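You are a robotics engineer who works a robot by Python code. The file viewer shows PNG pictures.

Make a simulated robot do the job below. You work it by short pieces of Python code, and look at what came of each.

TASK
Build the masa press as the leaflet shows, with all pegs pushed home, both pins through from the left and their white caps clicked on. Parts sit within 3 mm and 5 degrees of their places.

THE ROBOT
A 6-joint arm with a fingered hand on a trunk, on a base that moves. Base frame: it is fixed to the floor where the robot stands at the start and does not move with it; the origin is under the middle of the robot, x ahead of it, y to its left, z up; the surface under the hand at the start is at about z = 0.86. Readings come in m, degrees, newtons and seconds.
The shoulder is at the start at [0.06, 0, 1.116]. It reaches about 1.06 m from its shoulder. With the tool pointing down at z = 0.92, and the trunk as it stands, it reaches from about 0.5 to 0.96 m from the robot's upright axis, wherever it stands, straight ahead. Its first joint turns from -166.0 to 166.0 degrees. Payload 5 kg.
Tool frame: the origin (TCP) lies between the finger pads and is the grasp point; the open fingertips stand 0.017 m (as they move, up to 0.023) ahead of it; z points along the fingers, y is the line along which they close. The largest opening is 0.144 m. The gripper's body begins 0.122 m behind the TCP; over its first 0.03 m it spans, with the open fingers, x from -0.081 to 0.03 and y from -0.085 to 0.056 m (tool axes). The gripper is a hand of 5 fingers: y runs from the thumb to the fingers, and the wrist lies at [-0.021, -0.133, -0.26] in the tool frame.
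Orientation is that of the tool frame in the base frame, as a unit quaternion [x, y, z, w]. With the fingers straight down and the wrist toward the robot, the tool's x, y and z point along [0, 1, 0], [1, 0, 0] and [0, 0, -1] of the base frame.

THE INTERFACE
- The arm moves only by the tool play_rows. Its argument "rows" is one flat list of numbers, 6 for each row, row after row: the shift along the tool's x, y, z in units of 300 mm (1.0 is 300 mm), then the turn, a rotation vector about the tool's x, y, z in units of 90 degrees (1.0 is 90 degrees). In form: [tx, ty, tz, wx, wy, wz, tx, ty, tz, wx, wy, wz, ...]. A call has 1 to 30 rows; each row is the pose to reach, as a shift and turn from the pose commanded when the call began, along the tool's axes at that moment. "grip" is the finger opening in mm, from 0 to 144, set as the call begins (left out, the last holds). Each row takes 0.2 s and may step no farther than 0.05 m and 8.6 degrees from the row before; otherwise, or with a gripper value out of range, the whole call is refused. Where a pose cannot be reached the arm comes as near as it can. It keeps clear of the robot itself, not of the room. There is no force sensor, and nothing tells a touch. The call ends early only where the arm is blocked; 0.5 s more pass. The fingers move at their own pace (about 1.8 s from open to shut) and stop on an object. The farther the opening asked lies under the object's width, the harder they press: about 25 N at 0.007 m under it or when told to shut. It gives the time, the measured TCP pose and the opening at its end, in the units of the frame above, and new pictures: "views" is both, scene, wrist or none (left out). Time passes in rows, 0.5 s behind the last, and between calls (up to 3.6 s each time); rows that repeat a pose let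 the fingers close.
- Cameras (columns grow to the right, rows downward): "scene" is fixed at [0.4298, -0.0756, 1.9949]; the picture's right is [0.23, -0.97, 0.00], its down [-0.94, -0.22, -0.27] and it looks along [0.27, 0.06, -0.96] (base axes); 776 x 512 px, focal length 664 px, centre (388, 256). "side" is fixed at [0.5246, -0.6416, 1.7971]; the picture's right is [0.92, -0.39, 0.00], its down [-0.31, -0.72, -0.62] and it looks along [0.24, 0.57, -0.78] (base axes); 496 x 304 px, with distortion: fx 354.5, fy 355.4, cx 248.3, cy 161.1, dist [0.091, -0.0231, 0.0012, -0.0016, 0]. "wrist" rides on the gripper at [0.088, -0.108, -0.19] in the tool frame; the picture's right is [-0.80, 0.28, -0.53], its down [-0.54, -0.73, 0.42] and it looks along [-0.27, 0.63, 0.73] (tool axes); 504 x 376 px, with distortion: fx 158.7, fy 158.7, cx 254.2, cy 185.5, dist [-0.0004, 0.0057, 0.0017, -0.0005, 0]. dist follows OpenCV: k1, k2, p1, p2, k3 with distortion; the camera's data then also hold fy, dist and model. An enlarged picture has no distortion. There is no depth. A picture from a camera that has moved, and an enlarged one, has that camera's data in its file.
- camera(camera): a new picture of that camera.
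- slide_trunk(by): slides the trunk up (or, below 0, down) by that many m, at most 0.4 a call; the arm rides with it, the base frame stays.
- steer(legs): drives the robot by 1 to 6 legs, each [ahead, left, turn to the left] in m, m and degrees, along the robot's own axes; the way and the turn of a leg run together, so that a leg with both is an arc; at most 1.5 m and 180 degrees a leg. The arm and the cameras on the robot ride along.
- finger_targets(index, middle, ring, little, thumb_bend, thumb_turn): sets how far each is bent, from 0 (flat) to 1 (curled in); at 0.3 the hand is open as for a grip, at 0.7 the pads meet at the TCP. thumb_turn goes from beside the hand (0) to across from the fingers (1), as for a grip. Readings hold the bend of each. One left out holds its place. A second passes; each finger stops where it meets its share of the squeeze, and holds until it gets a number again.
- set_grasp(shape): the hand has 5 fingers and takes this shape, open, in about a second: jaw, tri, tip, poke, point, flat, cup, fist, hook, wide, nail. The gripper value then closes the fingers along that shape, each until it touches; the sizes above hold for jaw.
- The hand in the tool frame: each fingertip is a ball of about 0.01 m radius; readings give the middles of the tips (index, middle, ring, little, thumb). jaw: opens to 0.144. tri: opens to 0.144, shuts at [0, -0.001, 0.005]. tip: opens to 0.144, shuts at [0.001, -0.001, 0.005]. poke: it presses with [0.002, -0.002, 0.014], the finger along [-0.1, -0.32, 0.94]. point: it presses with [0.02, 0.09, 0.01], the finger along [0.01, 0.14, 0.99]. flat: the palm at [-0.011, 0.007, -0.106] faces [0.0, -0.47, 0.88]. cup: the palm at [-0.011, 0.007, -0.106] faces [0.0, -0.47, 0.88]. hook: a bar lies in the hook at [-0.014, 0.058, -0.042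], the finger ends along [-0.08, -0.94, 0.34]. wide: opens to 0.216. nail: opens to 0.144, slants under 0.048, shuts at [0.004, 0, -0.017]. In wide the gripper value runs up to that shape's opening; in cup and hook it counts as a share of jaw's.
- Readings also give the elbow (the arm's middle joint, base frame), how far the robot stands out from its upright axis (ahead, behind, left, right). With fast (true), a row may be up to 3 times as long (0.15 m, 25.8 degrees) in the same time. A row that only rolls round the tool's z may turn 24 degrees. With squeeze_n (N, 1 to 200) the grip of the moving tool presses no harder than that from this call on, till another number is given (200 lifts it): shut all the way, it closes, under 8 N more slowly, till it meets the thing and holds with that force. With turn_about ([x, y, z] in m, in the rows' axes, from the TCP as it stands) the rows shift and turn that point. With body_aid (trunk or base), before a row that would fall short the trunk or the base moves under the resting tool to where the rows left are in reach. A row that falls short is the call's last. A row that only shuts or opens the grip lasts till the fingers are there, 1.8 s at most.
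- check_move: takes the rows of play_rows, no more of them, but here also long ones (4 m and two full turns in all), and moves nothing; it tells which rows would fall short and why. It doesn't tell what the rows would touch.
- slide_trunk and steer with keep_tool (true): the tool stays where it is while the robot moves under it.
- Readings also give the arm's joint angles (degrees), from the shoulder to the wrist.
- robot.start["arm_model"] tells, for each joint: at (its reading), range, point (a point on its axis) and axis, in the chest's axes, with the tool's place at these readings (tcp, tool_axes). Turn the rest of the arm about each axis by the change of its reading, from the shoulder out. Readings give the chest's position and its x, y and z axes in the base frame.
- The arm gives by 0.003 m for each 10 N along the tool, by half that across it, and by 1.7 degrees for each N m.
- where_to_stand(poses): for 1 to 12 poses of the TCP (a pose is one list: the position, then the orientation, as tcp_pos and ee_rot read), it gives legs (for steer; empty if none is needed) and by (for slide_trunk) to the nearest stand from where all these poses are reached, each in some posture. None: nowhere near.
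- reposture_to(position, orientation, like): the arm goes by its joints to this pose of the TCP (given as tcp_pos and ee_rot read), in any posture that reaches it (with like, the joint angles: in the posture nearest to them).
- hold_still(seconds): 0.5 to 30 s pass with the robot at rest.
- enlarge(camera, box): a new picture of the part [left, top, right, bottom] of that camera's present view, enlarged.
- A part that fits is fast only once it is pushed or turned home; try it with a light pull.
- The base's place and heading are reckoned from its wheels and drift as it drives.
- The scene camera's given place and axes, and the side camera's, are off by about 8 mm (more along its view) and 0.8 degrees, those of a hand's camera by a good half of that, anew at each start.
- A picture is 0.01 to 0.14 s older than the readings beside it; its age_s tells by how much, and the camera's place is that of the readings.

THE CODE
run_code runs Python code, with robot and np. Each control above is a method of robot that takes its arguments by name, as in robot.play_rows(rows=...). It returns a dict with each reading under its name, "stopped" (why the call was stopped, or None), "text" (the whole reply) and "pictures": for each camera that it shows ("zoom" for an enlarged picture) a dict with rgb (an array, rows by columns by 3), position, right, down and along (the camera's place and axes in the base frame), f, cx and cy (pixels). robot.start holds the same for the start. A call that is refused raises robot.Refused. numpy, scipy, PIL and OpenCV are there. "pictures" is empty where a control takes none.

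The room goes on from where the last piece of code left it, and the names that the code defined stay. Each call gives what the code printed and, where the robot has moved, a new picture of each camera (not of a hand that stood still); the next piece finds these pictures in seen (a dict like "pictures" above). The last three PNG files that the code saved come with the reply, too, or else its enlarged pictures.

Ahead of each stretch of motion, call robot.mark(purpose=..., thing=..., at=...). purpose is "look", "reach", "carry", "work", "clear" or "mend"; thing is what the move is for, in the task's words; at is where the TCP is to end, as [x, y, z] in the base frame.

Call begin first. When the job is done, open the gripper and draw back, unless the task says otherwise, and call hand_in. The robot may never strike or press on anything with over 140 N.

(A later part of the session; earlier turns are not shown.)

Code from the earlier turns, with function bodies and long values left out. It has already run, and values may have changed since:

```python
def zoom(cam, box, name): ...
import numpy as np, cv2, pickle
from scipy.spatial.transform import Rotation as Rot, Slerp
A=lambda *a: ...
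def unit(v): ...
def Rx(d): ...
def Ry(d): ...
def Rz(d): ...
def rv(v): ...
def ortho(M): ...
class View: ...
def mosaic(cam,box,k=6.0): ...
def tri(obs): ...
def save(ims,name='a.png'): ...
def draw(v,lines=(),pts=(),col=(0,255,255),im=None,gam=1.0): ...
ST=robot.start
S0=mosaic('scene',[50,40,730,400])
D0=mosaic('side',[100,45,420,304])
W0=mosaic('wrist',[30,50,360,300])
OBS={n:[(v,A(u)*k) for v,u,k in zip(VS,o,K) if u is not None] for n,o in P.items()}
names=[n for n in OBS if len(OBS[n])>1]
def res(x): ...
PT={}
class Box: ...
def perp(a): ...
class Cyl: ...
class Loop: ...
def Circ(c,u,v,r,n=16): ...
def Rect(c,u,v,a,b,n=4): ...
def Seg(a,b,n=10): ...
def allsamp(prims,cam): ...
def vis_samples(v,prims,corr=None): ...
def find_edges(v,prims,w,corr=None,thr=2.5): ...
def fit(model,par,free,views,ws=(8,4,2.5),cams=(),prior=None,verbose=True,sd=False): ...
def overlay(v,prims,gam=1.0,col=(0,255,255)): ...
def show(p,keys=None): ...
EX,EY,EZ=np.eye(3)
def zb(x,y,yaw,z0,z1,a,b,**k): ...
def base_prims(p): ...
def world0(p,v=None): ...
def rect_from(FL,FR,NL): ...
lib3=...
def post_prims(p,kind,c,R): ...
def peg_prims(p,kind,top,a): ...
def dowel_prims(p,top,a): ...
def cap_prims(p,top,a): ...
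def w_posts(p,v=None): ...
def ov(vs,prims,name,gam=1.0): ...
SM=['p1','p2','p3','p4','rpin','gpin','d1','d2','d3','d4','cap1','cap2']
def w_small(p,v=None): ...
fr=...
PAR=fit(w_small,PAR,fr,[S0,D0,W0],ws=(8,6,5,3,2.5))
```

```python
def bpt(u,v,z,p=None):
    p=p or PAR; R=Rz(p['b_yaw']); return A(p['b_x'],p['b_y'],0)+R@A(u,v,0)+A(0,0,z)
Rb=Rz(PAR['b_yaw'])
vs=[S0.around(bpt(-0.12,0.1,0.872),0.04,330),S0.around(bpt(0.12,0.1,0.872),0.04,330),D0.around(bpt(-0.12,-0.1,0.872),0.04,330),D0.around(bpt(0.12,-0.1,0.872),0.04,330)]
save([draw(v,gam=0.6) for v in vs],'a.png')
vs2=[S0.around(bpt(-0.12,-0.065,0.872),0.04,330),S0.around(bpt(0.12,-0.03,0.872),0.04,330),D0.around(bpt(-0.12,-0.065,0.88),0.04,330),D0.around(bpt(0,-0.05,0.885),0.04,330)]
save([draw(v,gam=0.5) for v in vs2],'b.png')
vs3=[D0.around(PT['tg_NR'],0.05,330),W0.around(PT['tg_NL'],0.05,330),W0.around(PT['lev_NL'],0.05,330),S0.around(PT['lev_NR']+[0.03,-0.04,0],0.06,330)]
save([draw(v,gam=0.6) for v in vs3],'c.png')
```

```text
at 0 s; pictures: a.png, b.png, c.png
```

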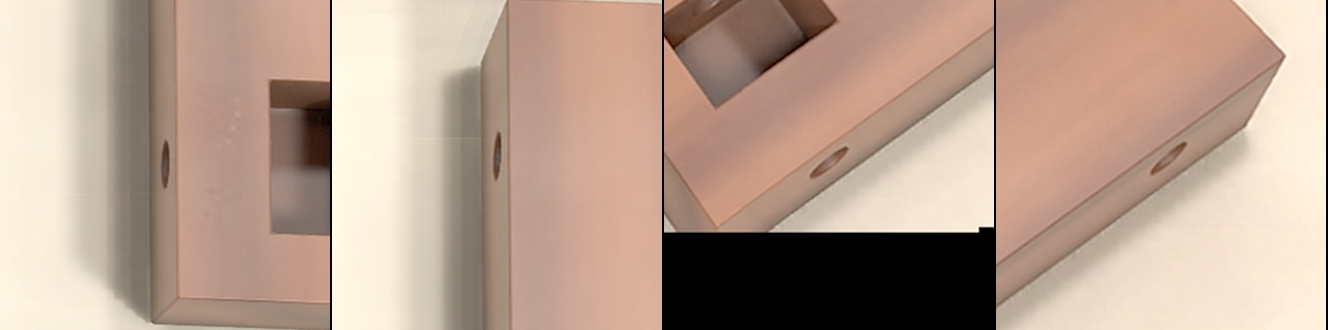

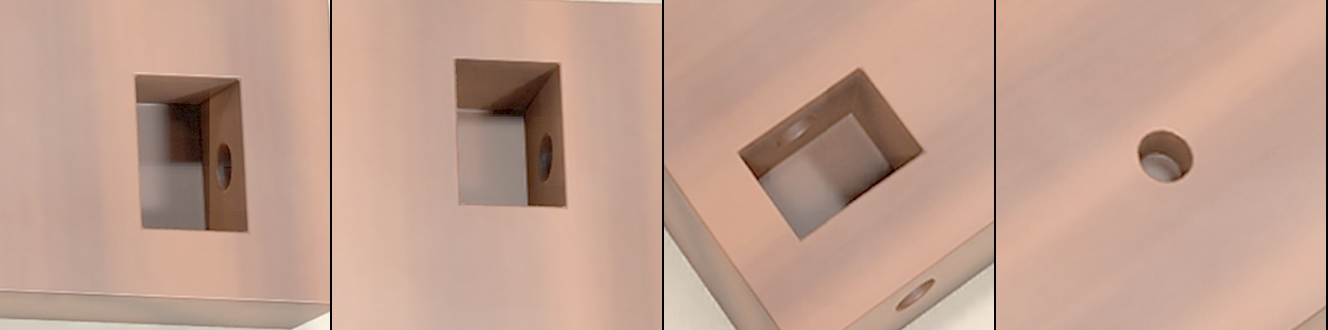

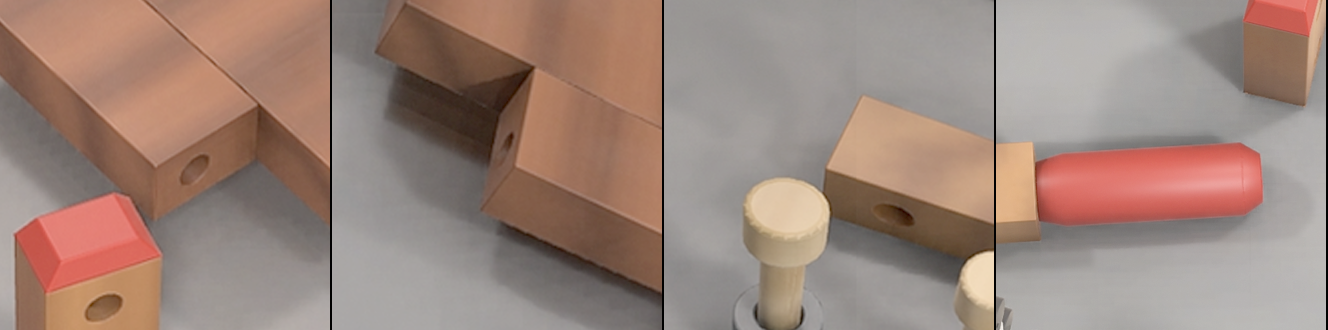

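```python
lib4=r'''
def base_prims(p):
    R=Rz(p['b_yaw']); u,v=R[:,0],R[:,1]; c=A(p['b_x'],p['b_y'],p['b_top'])
    o=[zb(p['b_x'],p['b_y'],p['b_yaw'],p['b_top']-p['b_H'],p['b_top'],p['b_L'],p['b_W'],n=14)]
    for s in(-1,1):
        o+=[Rect(c+u*p['g_u']+s*v*p['g_v'],u,v,p['m_a']/2,p['m_b']/2),Rect(c+u*p['r_u']+s*v*p['r_v'],u,v,p['m_a']/2,p['m_b']/2),Circ(c+u*p['d_u']+s*v*p['d_v'],u,v,p['d_r'])]
        for k in('g_u','r_u'): o+=[Circ(c+u*p[k]+s*v*p['b_W']/2-EZ*p['sh_d'],EZ,s*u,p['sh_r'])]
    return o
def lp_prims(p,c,R):  # c: middle of the top face
    return [Box(A(c)-R[:,2]*p['lp_H']/2,R,[p['lp_L']/2,p['lp_W']/2,p['lp_H']/2],n=14)]
def dp_prims(p,c,R):
    u,v,w=R.T; c=A(c); H=p['dp_H']
    o=[Box(c-w*H/2,R,[p['dp_L']/2,p['dp_W']/2,H/2],n=14),Circ(c+u*p['dp_h1'],u,v,p['d_r']),Circ(c+u*p['dp_h2'],u,v,p['d_r']),Box(c-w*H/2-u*(p['dp_L']+p['tg_L'])/2,R,[p['tg_L']/2,p['tg_W']/2,H/2],n=6)]
    for s in(-1,1): o+=[Circ(c+u*p['th_u']+s*v*p['tg_W']/2-w*p['th_d'],w,s*u,p['th_r'])]
    return o
def blk_prims(p,c,R): # x along its length
    return [Box(A(c)-R[:,2]*p['k_H']/2,R,[p['k_W']/2,p['k_L']/2,p['k_H']/2],n=9)]
def lev_prims(p,c,R): # c: middle of the wooden bar's top face, x toward the hole
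    u,v,w=R.T; c=A(c); H=p['l_H']; m=c-w*H/2
    o=[Box(m,R,[p['l_W']/2,p['l_L']/2,H/2],n=16),Cyl(m-u*(p['l_W']/2+0.008),-u,p['lh_r'],p['lh_L']-0.014,ends=(0,0))]
    for s in(-1,1): o+=[Circ(c+u*p['lo_u']+s*v*p['l_L']/2-w*p['lo_d'],w,s*u,p['lo_r'])]
    return o
def mat_prims(p): return [zb(p['m_x'],p['m_y'],p['m_yaw'],p['tz'],p['mz'],p['m_L'],p['m_W'],n=20)]
def world0(p,v=None):
    return base_prims(p)+lp_prims(p,[p['lp_x'],p['lp_y'],p['lp_z1']],Rz(p['lp_yaw']))+dp_prims(p,[p['dp_x'],p['dp_y'],p['dp_z1']],Rz(p['dp_yaw']))+blk_prims(p,[p['k_x'],p['k_y'],p['k_z1']],Rz(p['k_yaw']+90))+lev_prims(p,[p['l_x'],p['l_y'],p['l_z1']],Rz(p['l_yaw']+90))+mat_prims(p)
'''
open('lib4.py','w').write(lib4); exec(lib4)
PAR.update(b_H=0.036,tz=0.856,sh_d=0.016,sh_r=0.006,lp_H=0.022,dp_H=0.026,k_H=0.024,l_H=0.028,th_u=-0.12,th_d=0.013,th_r=0.006,lh_r=0.013,lh_L=0.08,lo_u=0.105,lo_d=0.014,lo_r=0.006)
fr=['b_H','tz','sh_d','sh_r','lp_H','dp_H','k_H','l_H','th_u','th_d','th_r','lh_r','lo_u','lo_d','lo_r']
PAR=fit(world0,PAR,fr,[S0,D0,W0],ws=(8,6,4,3,2.5)); show(PAR,fr)
ov(vs,world0(PAR),'a.png',0.6); ov(vs3,world0(PAR),'b.png',0.6)
print('mortise floor',[(vs2[0].onplane((202,104),bpt(-0.1207+0.0187,0,0),Rb[:,0])[2]-PAR['b_top']),(vs2[1].onplane((525-332,113),bpt(0.1204+0.0187,0,0),Rb[:,0])[2]-PAR['b_top'])])
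print('dowel floor', vs2[3].onplane((1158-996,153),bpt(0,-0.0503,0)+0.0065*unit((bpt(0,-.05,0)-D0.p0)*[1,1,0]),unit((bpt(0,-.05,0)-D0.p0)*[1,1,0]))[2]-PAR['b_top'])
print('lever end',(vs3[3].onz((1263-996,178),0.875)-A(PAR['l_x'],PAR['l_y'],0))@Rz(PAR['l_yaw']+90))
print('leaflet',PT['leaf_BL'],S0.onz((1253*3,181*3),0.857),S0.onz((782*3,48*3),0.857), 'table',[S0.onz(A(u)*3,0.856) for u in ((72,41),(12,675),(1344,623),(1262,160))])
```

```text
fit [('scene', 911, 0.25), ('side', 897, 0.17), ('wrist', 621, 0.19)]
{'b_H': 0.0392, 'tz': 0.8515, 'sh_d': 0.016, 'sh_r': 0.0059, 'lp_H': 0.0215, 'dp_H': 0.0257, 'k_H': 0.0235, 'l_H': 0.0276, 'th_u': -0.1208, 'th_d': 0.0128, 'th_r': 0.0056, 'lh_r': 0.0134, 'lo_u': 0.1057, 'lo_d': 0.0139, 'lo_r': 0.0056}
mortise floor [np.float64(-0.0306097083807344), np.float64(-0.03102778222357716)]
dowel floor -0.013430079789898075
lever end [-0.2087  0.0001  0.875 ]
leaflet [ 0.9702 -0.0862  0.8554] [ 1.1142 -0.4842  0.857 ] [ 1.1509 -0.021   0.857 ] table [array([1.0002, 0.6504, 0.856 ]), array([0.4144, 0.4898, 0.856 ]), array([ 0.7136, -0.6065,  0.856 ]), array([ 1.1388, -0.4906,  0.856 ])]
at 0 s; pictures: a.png, b.png
```

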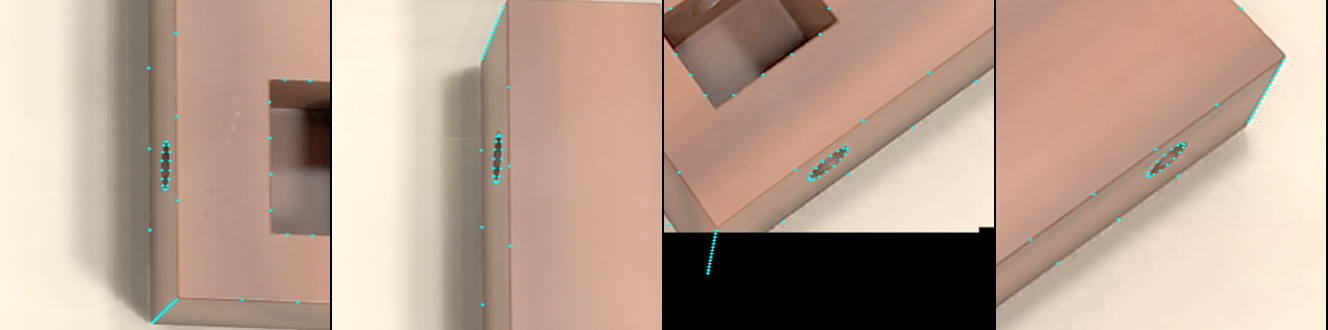

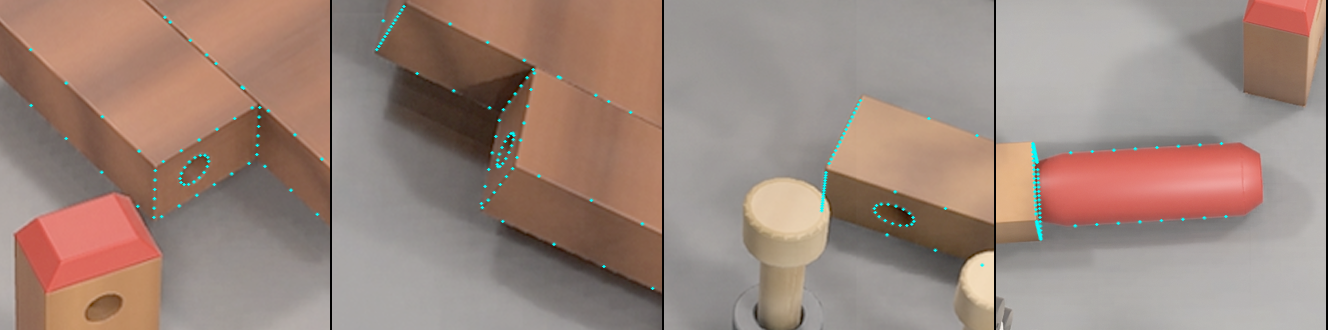

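```python
lib5=r'''
AM=robot.start['arm_model']; JI=[0,1,3,4,5,6]
JP=A(AM['point'])[JI]; JA=A([unit(AM['axis'][i]) for i in JI]); JQ0=A(AM['at'])[JI]; JR=A(AM['range'])[JI]
T0p=A(AM['tcp']); T0R=ortho(A(AM['tool_axes']).T)
def fk(q,chest):
    cp,cR=chest; R=cR.copy(); t=cp.copy(); pts=[]; ax=[]
    for i in range(6):
        pts.append(R@JP[i]+t); ax.append(R@JA[i])
        Ri=rv(JA[i]*np.radians(q[i]-JQ0[i])); t=t+R@(JP[i]-Ri@JP[i]); R=R@Ri
    return R@T0p+t,R@T0R,A(pts),A(ax)
def ik(p,R,q0,chest,it=40):
    q=A(q0).copy()
    for k in range(it):
        pp,RR,pts,ax=fk(q,chest); e=np.r_[p-pp,0.3*Rot.from_matrix(R@RR.T).as_rotvec()]
        if np.linalg.norm(e)<2e-5: break
        J=np.vstack([np.cross(ax,pp-pts).T,0.3*ax.T]); dq=np.degrees(J.T@np.linalg.solve(J@J.T+np.eye(6)*(1e-6+0.02*e@e),e))
        q=np.clip(q+dq*min(1,25/np.abs(dq).max()),JR[:,0],JR[:,1])
    return q,np.linalg.norm(e)
def chest_now(): return A(ST['chest position']),ortho(A(ST['chest axes']).T)
def q_now(): return A(ST['joint angles'])[JI]
def pose_now(): return A(ST['tcp_pos']),Rot.from_quat(ST['ee_rot']).as_matrix()
RN=A([[0,1,0],[1,0,0],[0,0,-1]])
def TR(yaw,tilt=0,pitch=0):
    """yaw: heading of tool y; tilt>0: index side down; pitch>0: fingers' side down"""
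    return Rz(yaw)@Ry(pitch)@RN@Ry(-tilt)
'''
open('lib5.py','w').write(lib5); exec(lib5)
print(fk(q_now(),chest_now())[:2]); print(TR(0,30)[:,0],TR(0,0,20)[:,1])
by=PAR['b_yaw']
poses={
'G1':([0.747,0.233,0.98],TR(11)),'R1':([0.814,0.006,0.93],TR(0)),'R2':([0.577,0.1,0.93],TR(5)),
'Gin0':(bpt(.12,-.028,.98),TR(by)),'Gin-90':(bpt(.12,-.028,.98),TR(by-90)),'Rin-90':(bpt(-.12,-.065,.93),TR(by-90)),
'pickL':([0.577,0.396,0.945],TR(-75,-45)),'pickL2':([0.577,0.396,0.945],TR(-30,-45)),'pickR':([0.616,0.25,0.945],TR(15,55)),'pickR2':([0.616,0.25,0.945],TR(60,55)),
'pegLf':(bpt(.12,.11,.875),TR(by,45)),'pegLn':(bpt(-.12,.11,.875),TR(by,45)),'pegRf':(bpt(.12,-.19,.875),TR(by,-35)),'pegRn':(bpt(-.12,-.19,.875),TR(by,-35)),
'dow':([0.557,0.234,0.885],TR(15)),'lp-':([0.906,0.39,0.88],TR(-75)),'lp+':([0.906,0.39,0.88],TR(105)),'dp-':([0.962,0.134,0.88],TR(-75)),'dp+':([0.962,0.134,0.88],TR(105)),
'pl-':(bpt(0,0,.89),TR(by-90)),'pl+':(bpt(0,0,.89),TR(by+90)),'blk':([0.773,0.361,0.875],TR(15)),'cap':([0.69,0.447,0.875],TR(15,45)),'gcap':(bpt(.12,-.08,.977),TR(by,-45))}
for stand in [(0,0,0),(0.14,0.037,0),(0.16,-0.05,0)]:
    ch=(A(stand[0],stand[1],1.115),Rz(stand[2])); print(stand)
    for n,(p,R) in poses.items():
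        q,e=ik(A(p),R,JQ0,ch,100); print('  ',n,np.round(q),'FAIL %.3f'%e if e>1e-3 else '')
```

```text
(array([0.5297, 0.092 , 1.1385]), array([[ 0.0009,  1.    , -0.0004],
       [ 1.    , -0.0009,  0.0005],
       [ 0.0005, -0.0004, -1.    ]]))
[ 0.     0.866 -0.5  ] [ 0.9397  0.     -0.342 ]
(0, 0, 0)
   G1 [-18.  30.  88. -18.  29.   8.] 
   R1 [ 1. 38. 83. -4. 25. -9.] 
   R2 [-10.   7. 130. -27.   8.  27.] 
   Gin0 [ 24.  63.  36.  10.  55. -58.] FAIL 0.066
   Gin-90 [ 11.  64.  34. -54.  75.  56.] FAIL 0.089
   Rin-90 [ 22.  46.  70. -57.  58.  65.] 
   pickL [-58.  36.  99. -86.  79. 167.] 
   pickL2 [-44.  20. 126.  66. -35.  34.] 
   pickR [-48.  36.  99. -98.  76.  42.] 
   pickR2 [ -37.   18.  131. -152.   41.   80.] 
   pegLf [  2.  62.  59. -81.  30.  23.] 
   pegLn [   8.   31.  116. -142.   33.   84.] 
   pegRf [ 38.  91.   2.  24.  78. -60.] FAIL 0.216
   pegRn [ 50.  78.  27.  19.  96. -84.] FAIL 0.118
   dow [-26.  16. 127. -81.   8.  85.] 
   lp- [-33.  87.   3. -66. 111.  73.] FAIL 0.147
   lp+ [ -16.   74.   27.   13.   84. -118.] FAIL 0.141
   dp- [-17.  87.   2. -65. 105.  61.] FAIL 0.107
   dp+ [  -0.   74.   27.    8.   95. -135.] FAIL 0.152
   pl- [ 13.  65.  41. -59.  74.  60.] 
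   pl+ [  28.   73.   27.   -6.  115. -163.] FAIL 0.122
   blk [-27.  50.  72. -26.  27.  21.] 
   cap [-52.  69.  44. -84.  81.  23.] 
   gcap [ 35.  87.   2.  25.  92. -55.] FAIL 0.176
(0.14, 0.037, 0)
   G1 [-20.   9. 118. -23.  19.  20.] 
   R1 [  6.  19. 113.  15.  13. -26.] 
   R2 [ -7. -17. 147. -14.   7.  11.] FAIL 0.085
   Gin0 [ 31.  58.  42.  12.  65. -71.] 
   Gin-90 [ 16.  59.  39. -58.  79.  50.] 
   Rin-90 [ 31.  29.  98. -60.  43.  73.] 
   pickL [-71.  25. 118. -83.  83. 172.] FAIL 0.025
   pickL2 [ -57.    6.  147. -127.   45.  172.] FAIL 0.131
   pickR [-58.  23. 122. -96.  80.  52.] 
   pickR2 [ -48.    2.  147. -144.   51.   78.] FAIL 0.068
   pegLf [   6.   42.   97. -122.   28.   67.] 
   pegLn [  17.   19.  139. -164.   40.  101.] FAIL 0.022
   pegRf [ 45.  78.  27.  24.  85. -76.] FAIL 0.158
   pegRn [ 59.  91.   2.   6. 120. -94.] FAIL 0.082
   dow [ -31.   -3.  147. -111.   12.  119.] FAIL 0.048
   lp- [-36.  74.  27. -67. 112.  79.] FAIL 0.042
   lp+ [ -17.   87.    2.    2.  108. -122.] FAIL 0.033
   dp- [-17.  65.  42. -66.  93.  75.] 
   dp+ [   2.   85.    7.   -5.  120. -144.] FAIL 0.055
   pl- [ 19.  41.  85. -62.  52.  78.] 
   pl+ [  34.   86.    2.  -28.  147. -172.] FAIL 0.068
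   blk [-31.  30. 106. -53.  15.  58.] 
   cap [-59.  49.  82. -86.  78.  44.] 
   gcap [ 42.  73.  27.  23. 101. -73.] FAIL 0.116
(0.16, -0.05, 0)
   G1 [-31.  12. 114. -40.  25.  41.] 
   R1 [ -4.  16. 117. -18.  12.  16.] 
   R2 [-27. -15. 147. -64.  18.  73.] FAIL 0.069
   Gin0 [ 26.  44.  66.  18.  51. -68.] 
   Gin-90 [ 10.  49.  58. -60.  76.  62.] 
   Rin-90 [ 24.  21. 110. -64.  45.  83.] 
   pickL [-76.  34. 103. -81.  91. 170.] 
   pickL2 [ -67.   14.  135. -114.   50.  172.] FAIL 0.088
   pickR [-65.  31. 109. -92.  88.  45.] 
   pickR2 [ -61.   10.  142. -129.   55.   70.] 
   pegLf [  -3.   39.  101. -117.   35.   65.] 
   pegLn [   3.   15.  145. -152.   45.   94.] 
   pegRf [ 42.  78.  27.  23.  89. -76.] FAIL 0.107
   pegRn [ 56.  73.  36.  14. 105. -98.] FAIL 0.002
   dow [-47.   3. 144. -93.  22. 109.] 
   lp- [-42.  74.  27. -64. 113.  85.] FAIL 0.076
   lp+ [ -23.   73.   28.   11.   89. -115.] FAIL 0.039
   dp- [-24.  70.  34. -68. 102.  74.] 
   dp+ [  -4.   87.    3.   -3.  118. -137.] FAIL 0.037
   pl- [ 12.  35.  95. -64.  54.  88.] 
   pl+ [  29.   69.   35.  -17.  126. -172.] FAIL 0.018
   blk [-40.  34.  99. -55.  22.  63.] 
   cap [-65.  60.  62. -85.  89.  34.] 
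   gcap [ 39.  73.  27.  23. 102. -72.] FAIL 0.060
at 0 s; pictures: none, as the robot has not moved
```

```python
robot.mark(purpose='reach',thing='red post',at=[0.577,0.100,0.935])
ST=robot.set_grasp(shape='tip'); print(ST['text'])
p,R=pose_now()
S1=mosaic('scene',[130,240,370,440],k=3); D1=mosaic('side',[50,30,215,140],k=3)
Wv=View('wrist',robot.enlarge(camera='wrist',box=[180,110,400,310])['pictures']['zoom'])
tips=[p+R@t for t in A(ST['fingertips'])]
save([draw(S1,pts=tips),draw(D1,pts=tips)],'a.png'); save(draw(Wv,pts=tips,gam=0.6),'b.png')
```

```text
clock: 0.9
tcp_pos: [0.5307, 0.0936, 1.1396]
ee_rot: [0.708, 0.706, 0.0, 0.0]
width: 0.14
shape: tip
bend: [0.32, 0.9, 0.94, 0.93, 0.31, 0.97]
fingertips: [[0.0013, 0.0758, 0.0059], [-0.0135, -0.0051, -0.0608], [-0.037, -0.0111, -0.0756], [-0.0527, -0.013, -0.0819], [0.0001, -0.0825, 0.0033]]
joint angles: [-12.1, -16.4, 0.0, 121.2, -23.5, 45.8, 6.8]
elbow: [-0.0016, -0.0161, 1.4691]
trunk travel left (down, up): [-0.525, 0.065]
robot x, y, heading: [-0.0067, -0.0027, 0.2]
stands out: [0.62, 0.319, 0.319, 0.319]
chest position: [0.0, -0.0002, 1.1151]
chest axes: [[1.0, 0.0, -0.0003], [0.0, 1.0, -0.0005], [0.0003, 0.0005, 1.0]]
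at 1 s; pictures: scene, wrist, side, a.png, b.png
```

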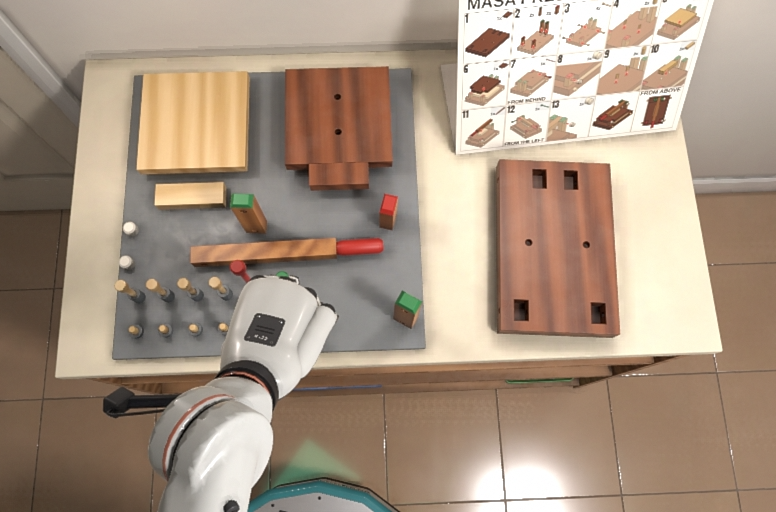

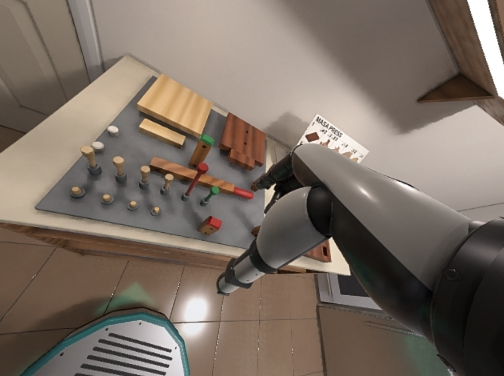

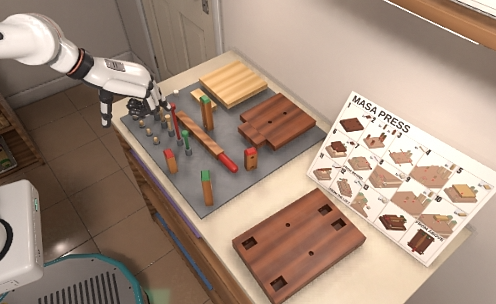

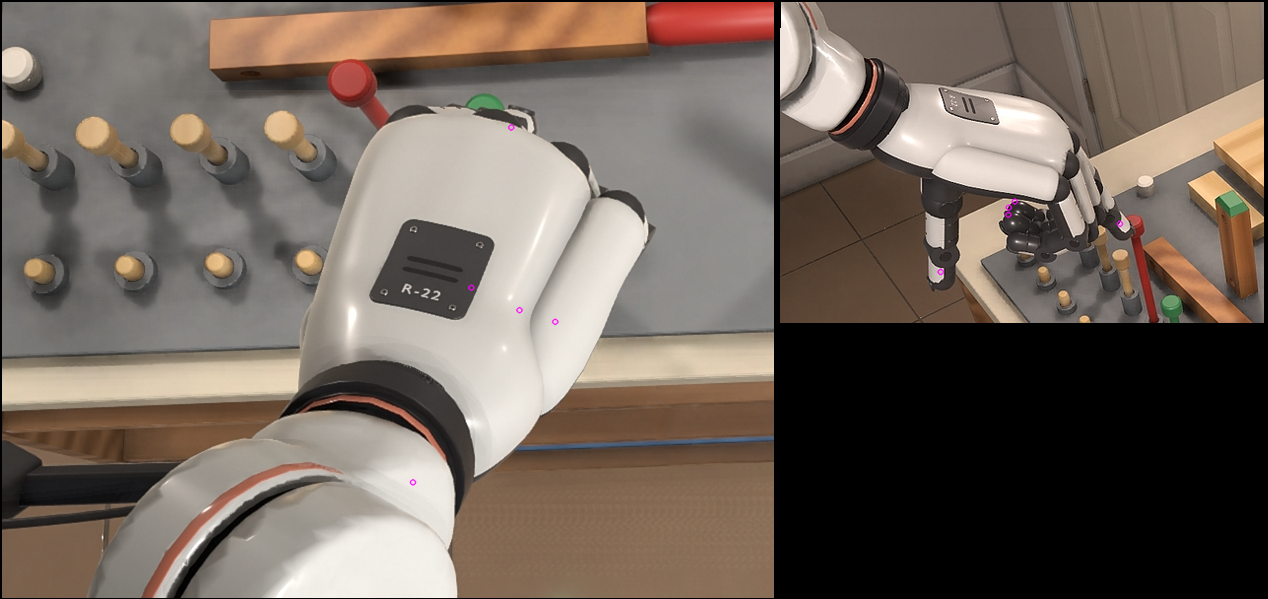

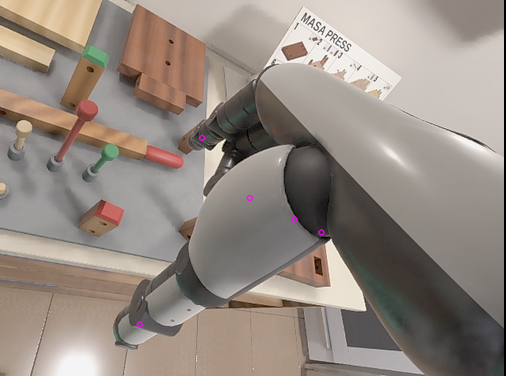

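```python
D1=mosaic('side',[40,10,200,135],k=6)
lib6=r'''
def chain(pts,rs,step=0.008):
    o=[]
    for a,b,ra,rb in zip(pts[:-1],pts[1:],rs[:-1],rs[1:]):
        a,b=A(a),A(b); n=max(2,int(np.linalg.norm(b-a)/step)+1)
        for t in np.linspace(0,1,n): o.append([*(a+(b-a)*t),ra+(rb-ra)*t])
    return o
def hand_spheres(w,shape='tip'):
    """spheres (x,y,z,r) in the tool frame, for opening w"""
    h=w/2+0.01; o=[]; f=min(w/0.144,1.5)
    zt=0.005 if shape!='wide' else 0.005-0.027*max(0,(w-0.13)/0.086)
    o+=chain([[0,-h,zt-.001],[0,-h-0.012*(1-f),zt-0.025],[0.002,-h-0.030*(1-f)+.002*f,zt-0.058],[0.004,-0.062,-0.105]],[0.0098,0.011,0.013,0.021])
    mcp={'i':[0.018,0.040,-0.090],'m':[-0.008,0.046,-0.088],'r':[-0.034,0.043,-0.090],'l':[-0.062,0.036,-0.096]}
    def fing(k,x,dz=0): return chain([[x,h,zt+dz],[x+(mcp[k][0]-x)*.2,h+0.016*(1-f)-.003*f,zt+dz-0.021],[x+(mcp[k][0]-x)*.5,0.048+0.03*f,zt+dz-0.05-.002*f],mcp[k]],[0.0098,0.0105,0.011,0.014])
    if shape=='tip':
        o+=fing('i',0.001)
        for k,pip,dip,tp in(('m',[-0.013,0.034,-0.040],[-0.014,0.005,-0.038],[-0.0135,-0.005,-0.061]),('r',[-0.040,0.026,-0.046],[-0.039,-0.003,-0.051],[-0.037,-0.011,-0.0756]),('l',[-0.064,0.018,-0.056],[-0.058,-0.006,-0.059],[-0.0527,-0.013,-0.082])):
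            o+=chain([mcp[k],pip,dip,tp],[0.014,0.012,0.011,0.01])
    else:
        o+=fing('i',0.009)+fing('m',-0.016,0.001)+fing('r',-0.039,-0.005)+fing('l',-0.061,-0.025)
    for x in(0.012,-0.012,-0.036,-0.06): o+=chain([[x,0.028,-0.100],[x*0.75-0.006,-0.05,-0.145]],[0.021,0.024],0.015)
    o+=chain([[-0.021,-0.06,-0.16],[-0.021,-0.09,-0.2],[-0.021,-0.133,-0.26]],[0.036,0.046,0.06],0.02)
    o+=chain([[0.092,-0.115,-0.198],[0.085,-0.125,-0.215]],[0.022,0.02])+chain([[0.085,-0.125,-0.215],[0.0,-0.115,-0.235]],[0.012,0.012],0.012)
    return A(o)
def draw_sph(v,S,p,R,im=None):
    im=v.rgb.copy() if im is None else im; X=S[:,:3]@R.T+p; c,Rc=v.pose(); z=(X-c)@Rc[:,2]; m=np.zeros(im.shape[:2],np.uint8)
    for u,r,zz in zip(v.proj(X),S[:,3]*v.f/z,z):
        if zz>0.05: cv2.circle(m,(int(u[0]),int(u[1])),int(r),255,-1)
    cs,_=cv2.findContours(m,cv2.RETR_LIST,cv2.CHAIN_APPROX_NONE); cv2.drawContours(im,cs,-1,(0,255,255),1); return im
'''
open('lib6.py','w').write(lib6); exec(lib6)
HS=hand_spheres(0.14)
save(draw_sph(D1,HS,p,R),'a.png')
Sw=View('scene',robot.enlarge(camera='scene',box=[70,250,470,512])['pictures']['zoom'])
save([draw_sph(Sw,HS,p,R),draw_sph(Wv,HS,p,R)],'b.png')
```

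```text
at 1 s; pictures: a.png, b.png
```

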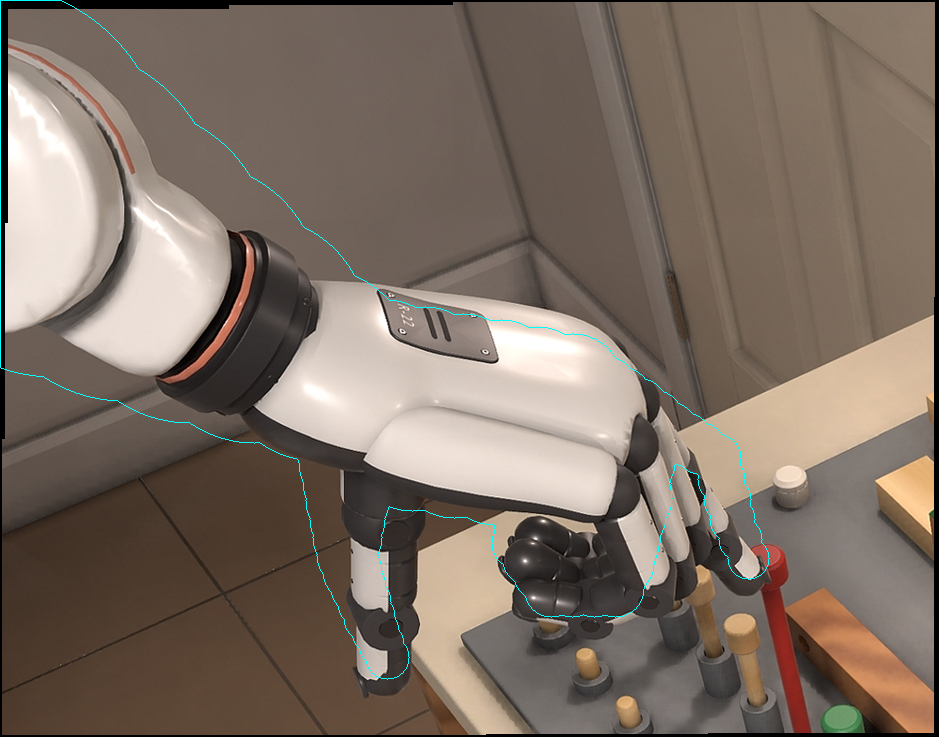

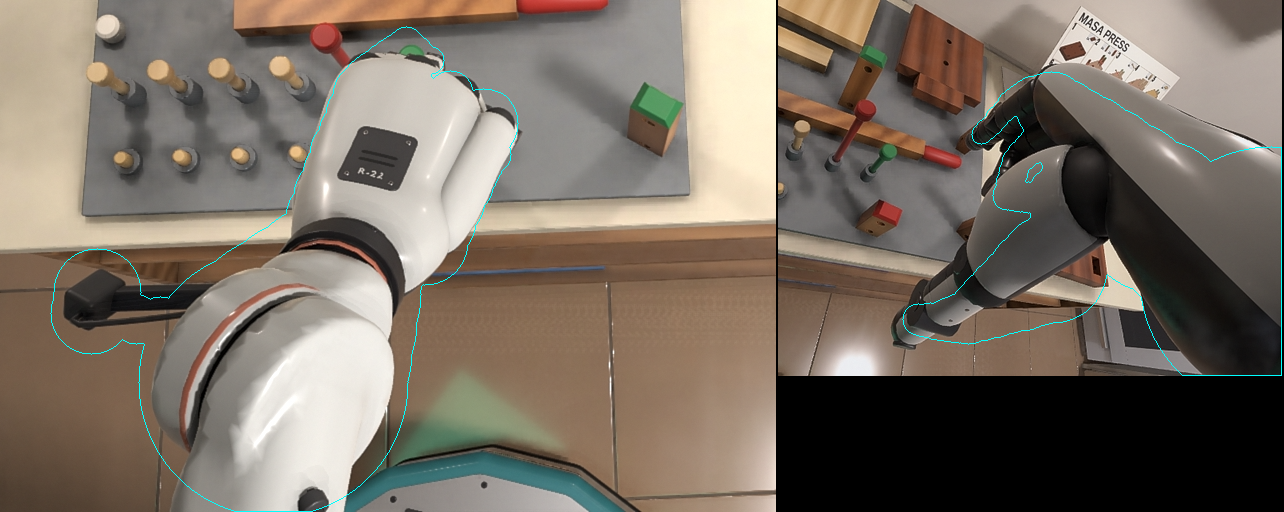

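```python
lib7=r'''
def sd_prim(o,X):
    if isinstance(o,Box):
        q=np.abs((X-o.c)@o.R)-o.h; return np.linalg.norm(np.maximum(q,0),axis=1)+np.minimum(q.max(1),0)
    if isinstance(o,Cyl):
        d=X-o.p; a=d@o.a; r=np.linalg.norm(d-a[:,None]*o.a,axis=1); q=np.stack([r-o.r,np.abs(a-o.L/2)-o.L/2],1)
        return np.linalg.norm(np.maximum(q,0),axis=1)+np.minimum(q.max(1),0)
    return np.full(len(X),9.)
def clearance(p,R,S,obs):
    X=S[:,:3]@R.T+p; out={}
    for n,pr in obs.items():
        out[n]=min(float((sd_prim(o,X)-S[:,3]).min()) for o in pr if not isinstance(o,Loop))
    return out
def spline(way,vmax=0.040,wmax=7.5,blend=0.03,acc=0.012,vend=None):
    """way: [(p,R),...] from the present pose on; corners are rounded; gives one pose a row"""
    P=[];Q=[]
    for (a,Ra),(b,Rb_) in zip(way[:-1],way[1:]):
        w=Rot.from_matrix(Rb_@Ra.T).as_rotvec(); L=max(np.linalg.norm(A(b)-a),np.degrees(np.linalg.norm(w))/wmax*vmax); n=max(1,int(np.ceil(L/0.001)))
        for t in np.arange(n)/n: P.append(a+(A(b)-a)*t); Q.append(rv(w*t)@Ra)
    P.append(A(way[-1][0])); Q.append(way[-1][1]); P=A(P); Q=A(Q); N=len(P)
    if len(way)>2 and blend>0:
        k=int(blend/0.001); P2=P.copy(); Q2=Q.copy()
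        for i in range(N):
            h=min(k,i,N-1-i); P2[i]=P[i-h:i+h+1].mean(0); Q2[i]=ortho(Q[i-h:i+h+1].mean(0))
        P,Q=P2,Q2
    rq=Rot.from_matrix(Q); ds=np.maximum(np.linalg.norm(np.diff(P,axis=0),axis=1),np.degrees((rq[1:]*rq[:-1].inv()).magnitude())/wmax*vmax)+1e-9
    s=np.r_[0,np.cumsum(ds)]; sm=(s[1:]+s[:-1])/2; v0=acc*0.5
    v=np.minimum(vmax,np.minimum(np.sqrt(v0**2+2*acc*sm),np.sqrt((vend or v0)**2+2*acc*0.7*(s[-1]-sm))))
    t=np.r_[0,np.cumsum(ds/v)]; n=max(1,int(np.ceil(t[-1]))); out=[]
    for ti in np.arange(1,n+1)/n*t[-1]:
        x=np.interp(ti,t,np.arange(N)); i=min(int(x),N-2); f=x-i
        out.append((P[i]*(1-f)+P[i+1]*f,ortho(Q[i]*(1-f)+Q[i+1]*f)))
    return out
def to_rows(traj,frm):
    p0,R0=frm
    return [float(x) for p,R in traj for x in np.r_[(p-p0)@R0/0.3,np.degrees(Rot.from_matrix(R0.T@R).as_rotvec())/90]]
DRIFT=np.zeros(3)  # yaw (rad), x, y: world = Rz(yaw)*(reading-pivot)+pivot+shift
PIV=A(0.8,0,0)
def r2w(p,R,d=None):
    d=DRIFT if d is None else d; M=rv(EZ*d[0]); return M@(p-PIV)+PIV+A(d[1],d[2],0),M@R
def tool(): return r2w(*pose_now())
def check(traj,w,held=None,skip=(),shape='tip',frm=None,chest=None,q0=None,quiet=False):
    S=hand_spheres(w,shape); obs={k:v for k,v in obstacles().items() if k not in skip}; best={}; besth={}
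    ch=chest or r2w(*chest_now()); q=q_now() if q0 is None else q0; Qs=[q]; bad=[]; prev=frm or CMD
    for i,(p,R) in enumerate(traj):
        for f in (0.33,0.66,1):
            pp=prev[0]*(1-f)+p*f; RR=ortho(prev[1]*(1-f)+R*f)
            for SS,bb in ((S,best),(held,besth)):
                if SS is None: continue
                for k,d in clearance(pp,RR,SS,obs).items():
                    if k not in bb or d<bb[k][0]: bb[k]=(d,i)
            q,e=ik(pp,RR,q,ch)
        Qs.append(q); prev=(p,R)
        if e>1e-3: bad.append((i,round(e,3)))
    Qs=A(Qs); f=lambda b:[(k,round(d*1000),i) for k,(d,i) in sorted(b.items(),key=lambda x:x[1][0])[:4] if d<0.04]
    if not quiet: print('rows',len(traj),'| hand',f(best),'| held',f(besth),'| ik bad',bad[:4],'| q end',np.round(Qs[-1]),'max dq',np.round(np.abs(np.diff(Qs,axis=0)).max(0)),'min|q5|',np.round(np.abs(Qs[:,4]).min()))
    return Qs,bad,best,besth
def play(traj,grip=None,**kw):
    global ST,CMD
    for i in range(0,len(traj),30):
        part=traj[i:i+30]; k=dict(kw)
        if grip is not None: k['grip']=float(grip)
        ST=robot.play_rows(rows=to_rows(part,CMD),**k); CMD=part[-1]
        if ST['stopped']: print('STOPPED',ST['stopped']); print(ST['text']); status(); raise RuntimeError('stopped')
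    status()
def status():
    p,R=tool(); print('t %.1f tcp'%ST['clock'],p,'err mm',np.round((p-CMD[0])*1000,1),'deg',np.round(np.degrees(Rot.from_matrix(R@CMD[1].T).as_rotvec()),2),'w',ST['width'],'tips',ST['fingertips'][0],ST['fingertips'][4],'q',np.round(q_now()),'chest z',ST['chest position'][2])
def plan(*way,**k): return spline([CMD]+[(A(p),R) for p,R in way],**k)
def line(p,R=None,step=0.005):
    R=CMD[1] if R is None else R; p=A(p); w=Rot.from_matrix(R@CMD[1].T).as_rotvec(); n=max(1,int(np.ceil(max(np.linalg.norm(p-CMD[0])/step,np.linalg.norm(w)/0.06))))
    return [(CMD[0]+(p-CMD[0])*t,rv(w*t)@CMD[1]) for t in np.arange(1,n+1)/n]
def mark(pu,th,at): robot.mark(purpose=pu,thing=th,at=[float(x) for x in at])
def cm(traj):
    r=robot.check_move(rows=to_rows(traj[:30],CMD)); print(r['text'][:600])
'''
open('lib7.py','w').write(lib7); exec(lib7)
GONE=set(); EXTRA={}
def obstacles():
    p=PAR; o={}
    o['table']=[Box(Rz(15)@A(0.527+0.31,-0.2,0)+EZ*(p['tz']-0.2),Rz(15),[0.31,0.57,0.2])]
    o['wall']=[Box(Rz(15)@A(1.15+0.1,0,0)+EZ,Rz(15),[0.1,2,1])]
    o['leaflet']=[LEAF]
    o['mat']=mat_prims(p); o['base']=base_prims(p)[:1]
    o['lp']=lp_prims(p,[p['lp_x'],p['lp_y'],p['lp_z1']],Rz(p['lp_yaw'])); o['dp']=dp_prims(p,[p['dp_x'],p['dp_y'],p['dp_z1']],Rz(p['dp_yaw']))
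    o['blk']=blk_prims(p,[p['k_x'],p['k_y'],p['k_z1']],Rz(p['k_yaw']+90)); o['lev']=lev_prims(p,[p['l_x'],p['l_y'],p['l_z1']],Rz(p['l_yaw']+90))
    for n in ('G1','G2','R1','R2'): o[n]=post_prims(p,n[0],[p[n+'_x'],p[n+'_y'],p['mz']],Rz(p[n+'_yaw']))
    o['holders']=[]
    for n in SM:
        x,y=p[n+'_x'],p[n+'_y']
        if n[0]=='c': o[n]=cap_prims(p,[x,y,p['cp_z']],-EZ)
        elif n[0]=='d': o[n]=dowel_prims(p,[x,y,p['dw_z']],-EZ); o['holders']+=[Cyl([x,y,p['mz']],EZ,p['hd_r'],p['hd_h'],n=2,ends=(0,1))]
        else:
            k={'p':'pg','r':'rp','g':'gp'}[n[0]]; o[n]=peg_prims(p,k,[x,y,p[k+'_z']],-EZ); o['holders']+=[Cyl([x,y,p['mz']],EZ,p['ho_r'],p['ho_h'],n=4)]
    o={k:v for k,v in o.items() if k not in GONE}
    for k,f in EXTRA.items(): o[k]=f(p)
    return o
PAR.update(pg_L=0.091,rp_L=0.181,gp_L=0.106,dw_L=0.025)
# leaflet: corners
LBL=PT['leaf_BL']; LBR=S0.onz((1253*3,181*3),LBL[2]); e=unit(LBR-LBL); n_=np.cross(EZ,e)
LTL=D0.onplane((750*2,137*2),LBL,e); print(LBL,LBR,LTL,'lean',np.degrees(np.arctan2((LTL-LBL)@n_,(LTL-LBL)[2])))
up=unit(LTL-LBL); nn=np.cross(e,up)
LEAF=Box((LBR+LTL)/2-nn*0.002,np.stack([e,up,nn],1),[np.linalg.norm(LBR-LBL)/2,np.linalg.norm(LTL-LBL)/2,0.003])
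CMD=(A(0.5305,0.0932,1.1395),RN.astype(float))
Rg=TR(PAR['R2_yaw']-180); pg=A(PAR['R2_x'],PAR['R2_y'],PAR['mz']+PAR['R_H']-0.012+0.005)
tr=plan((pg+[0,0,0.13],TR(-70)),(pg+[0,0,0.06],Rg)); check(tr,0.06); cm(tr)
check([(pg,Rg)],0.06,frm=tr[-1]);
```

```text
[ 0.9702 -0.0862  0.8554] [ 1.1152 -0.4848  0.8554] [ 1.1137 -0.034   1.1156] lean 30.402993951554006
rows 15 | hand [('R2', 38, 14)] | held [] | ik bad [] | q end [-26.  21. 100. -63.  92.  97.] max dq [ 2.  4.  3.  7.  5. 11.] min|q5| 46.0
every row is in reach
fingertips at the last pose, as now bent (base frame): [[0.584, 0.024, 0.988], [0.563, 0.104, 1.055], [0.538, 0.108, 1.07], [0.523, 0.108, 1.075], [0.569, 0.183, 0.991]]
rows 1 | hand [('R2', 12, 0), ('rpin', 33, 0)] | held [] | ik bad [] | q end [-26.  26. 102. -61.  84. 104.] max dq [14. 42. 19. 37. 38. 98.] min|q5| 46.0
at 1 s; pictures: scene, wrist, side
```

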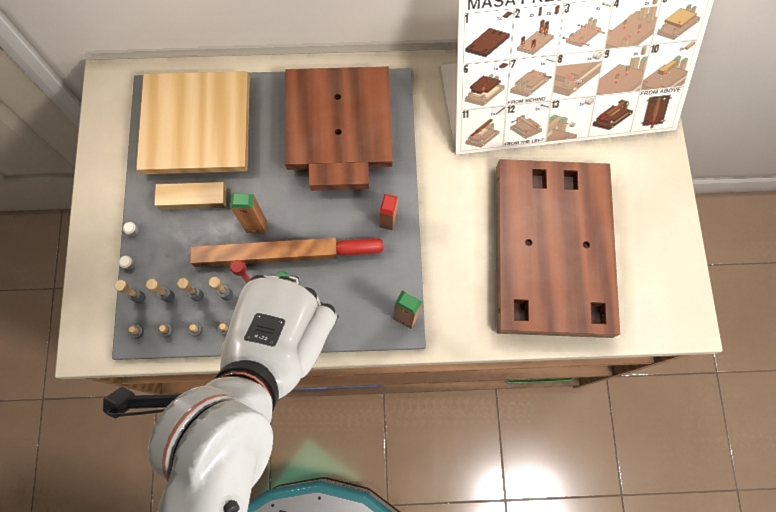

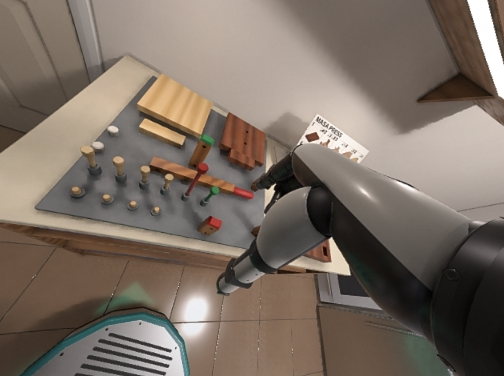

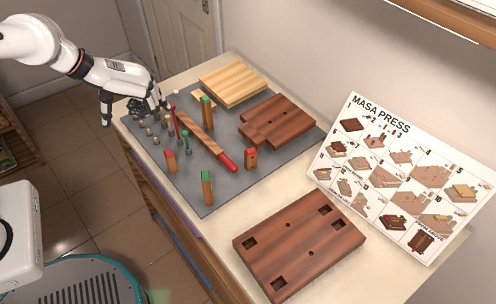

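```python
tr=plan((pg+[0,0,0.12],TR(-75)),(pg+[0,0,0.045],Rg))
mark('reach','red post',pg); play(tr,grip=60)
W1=mosaic('wrist',[60,40,330,320],k=3.5)
def allw(p,v=None): return world0(p)+w_posts(p)+w_small(p)
save(overlay(W1,allw(PAR)),'a.png')
```

```text
t 5.1 tcp [0.5743 0.0986 0.9799] err mm [-2.3 -1.6  0.5] deg [ 0.1   0.23 -0.16] w 0.0604 tips [0.0002, 0.0408, 0.0055] [-0.0001, -0.0423, 0.0052] q [-25.  22. 101. -62.  89.  99.] chest z 1.1147
at 5 s; pictures: scene, wrist, side, a.png
```

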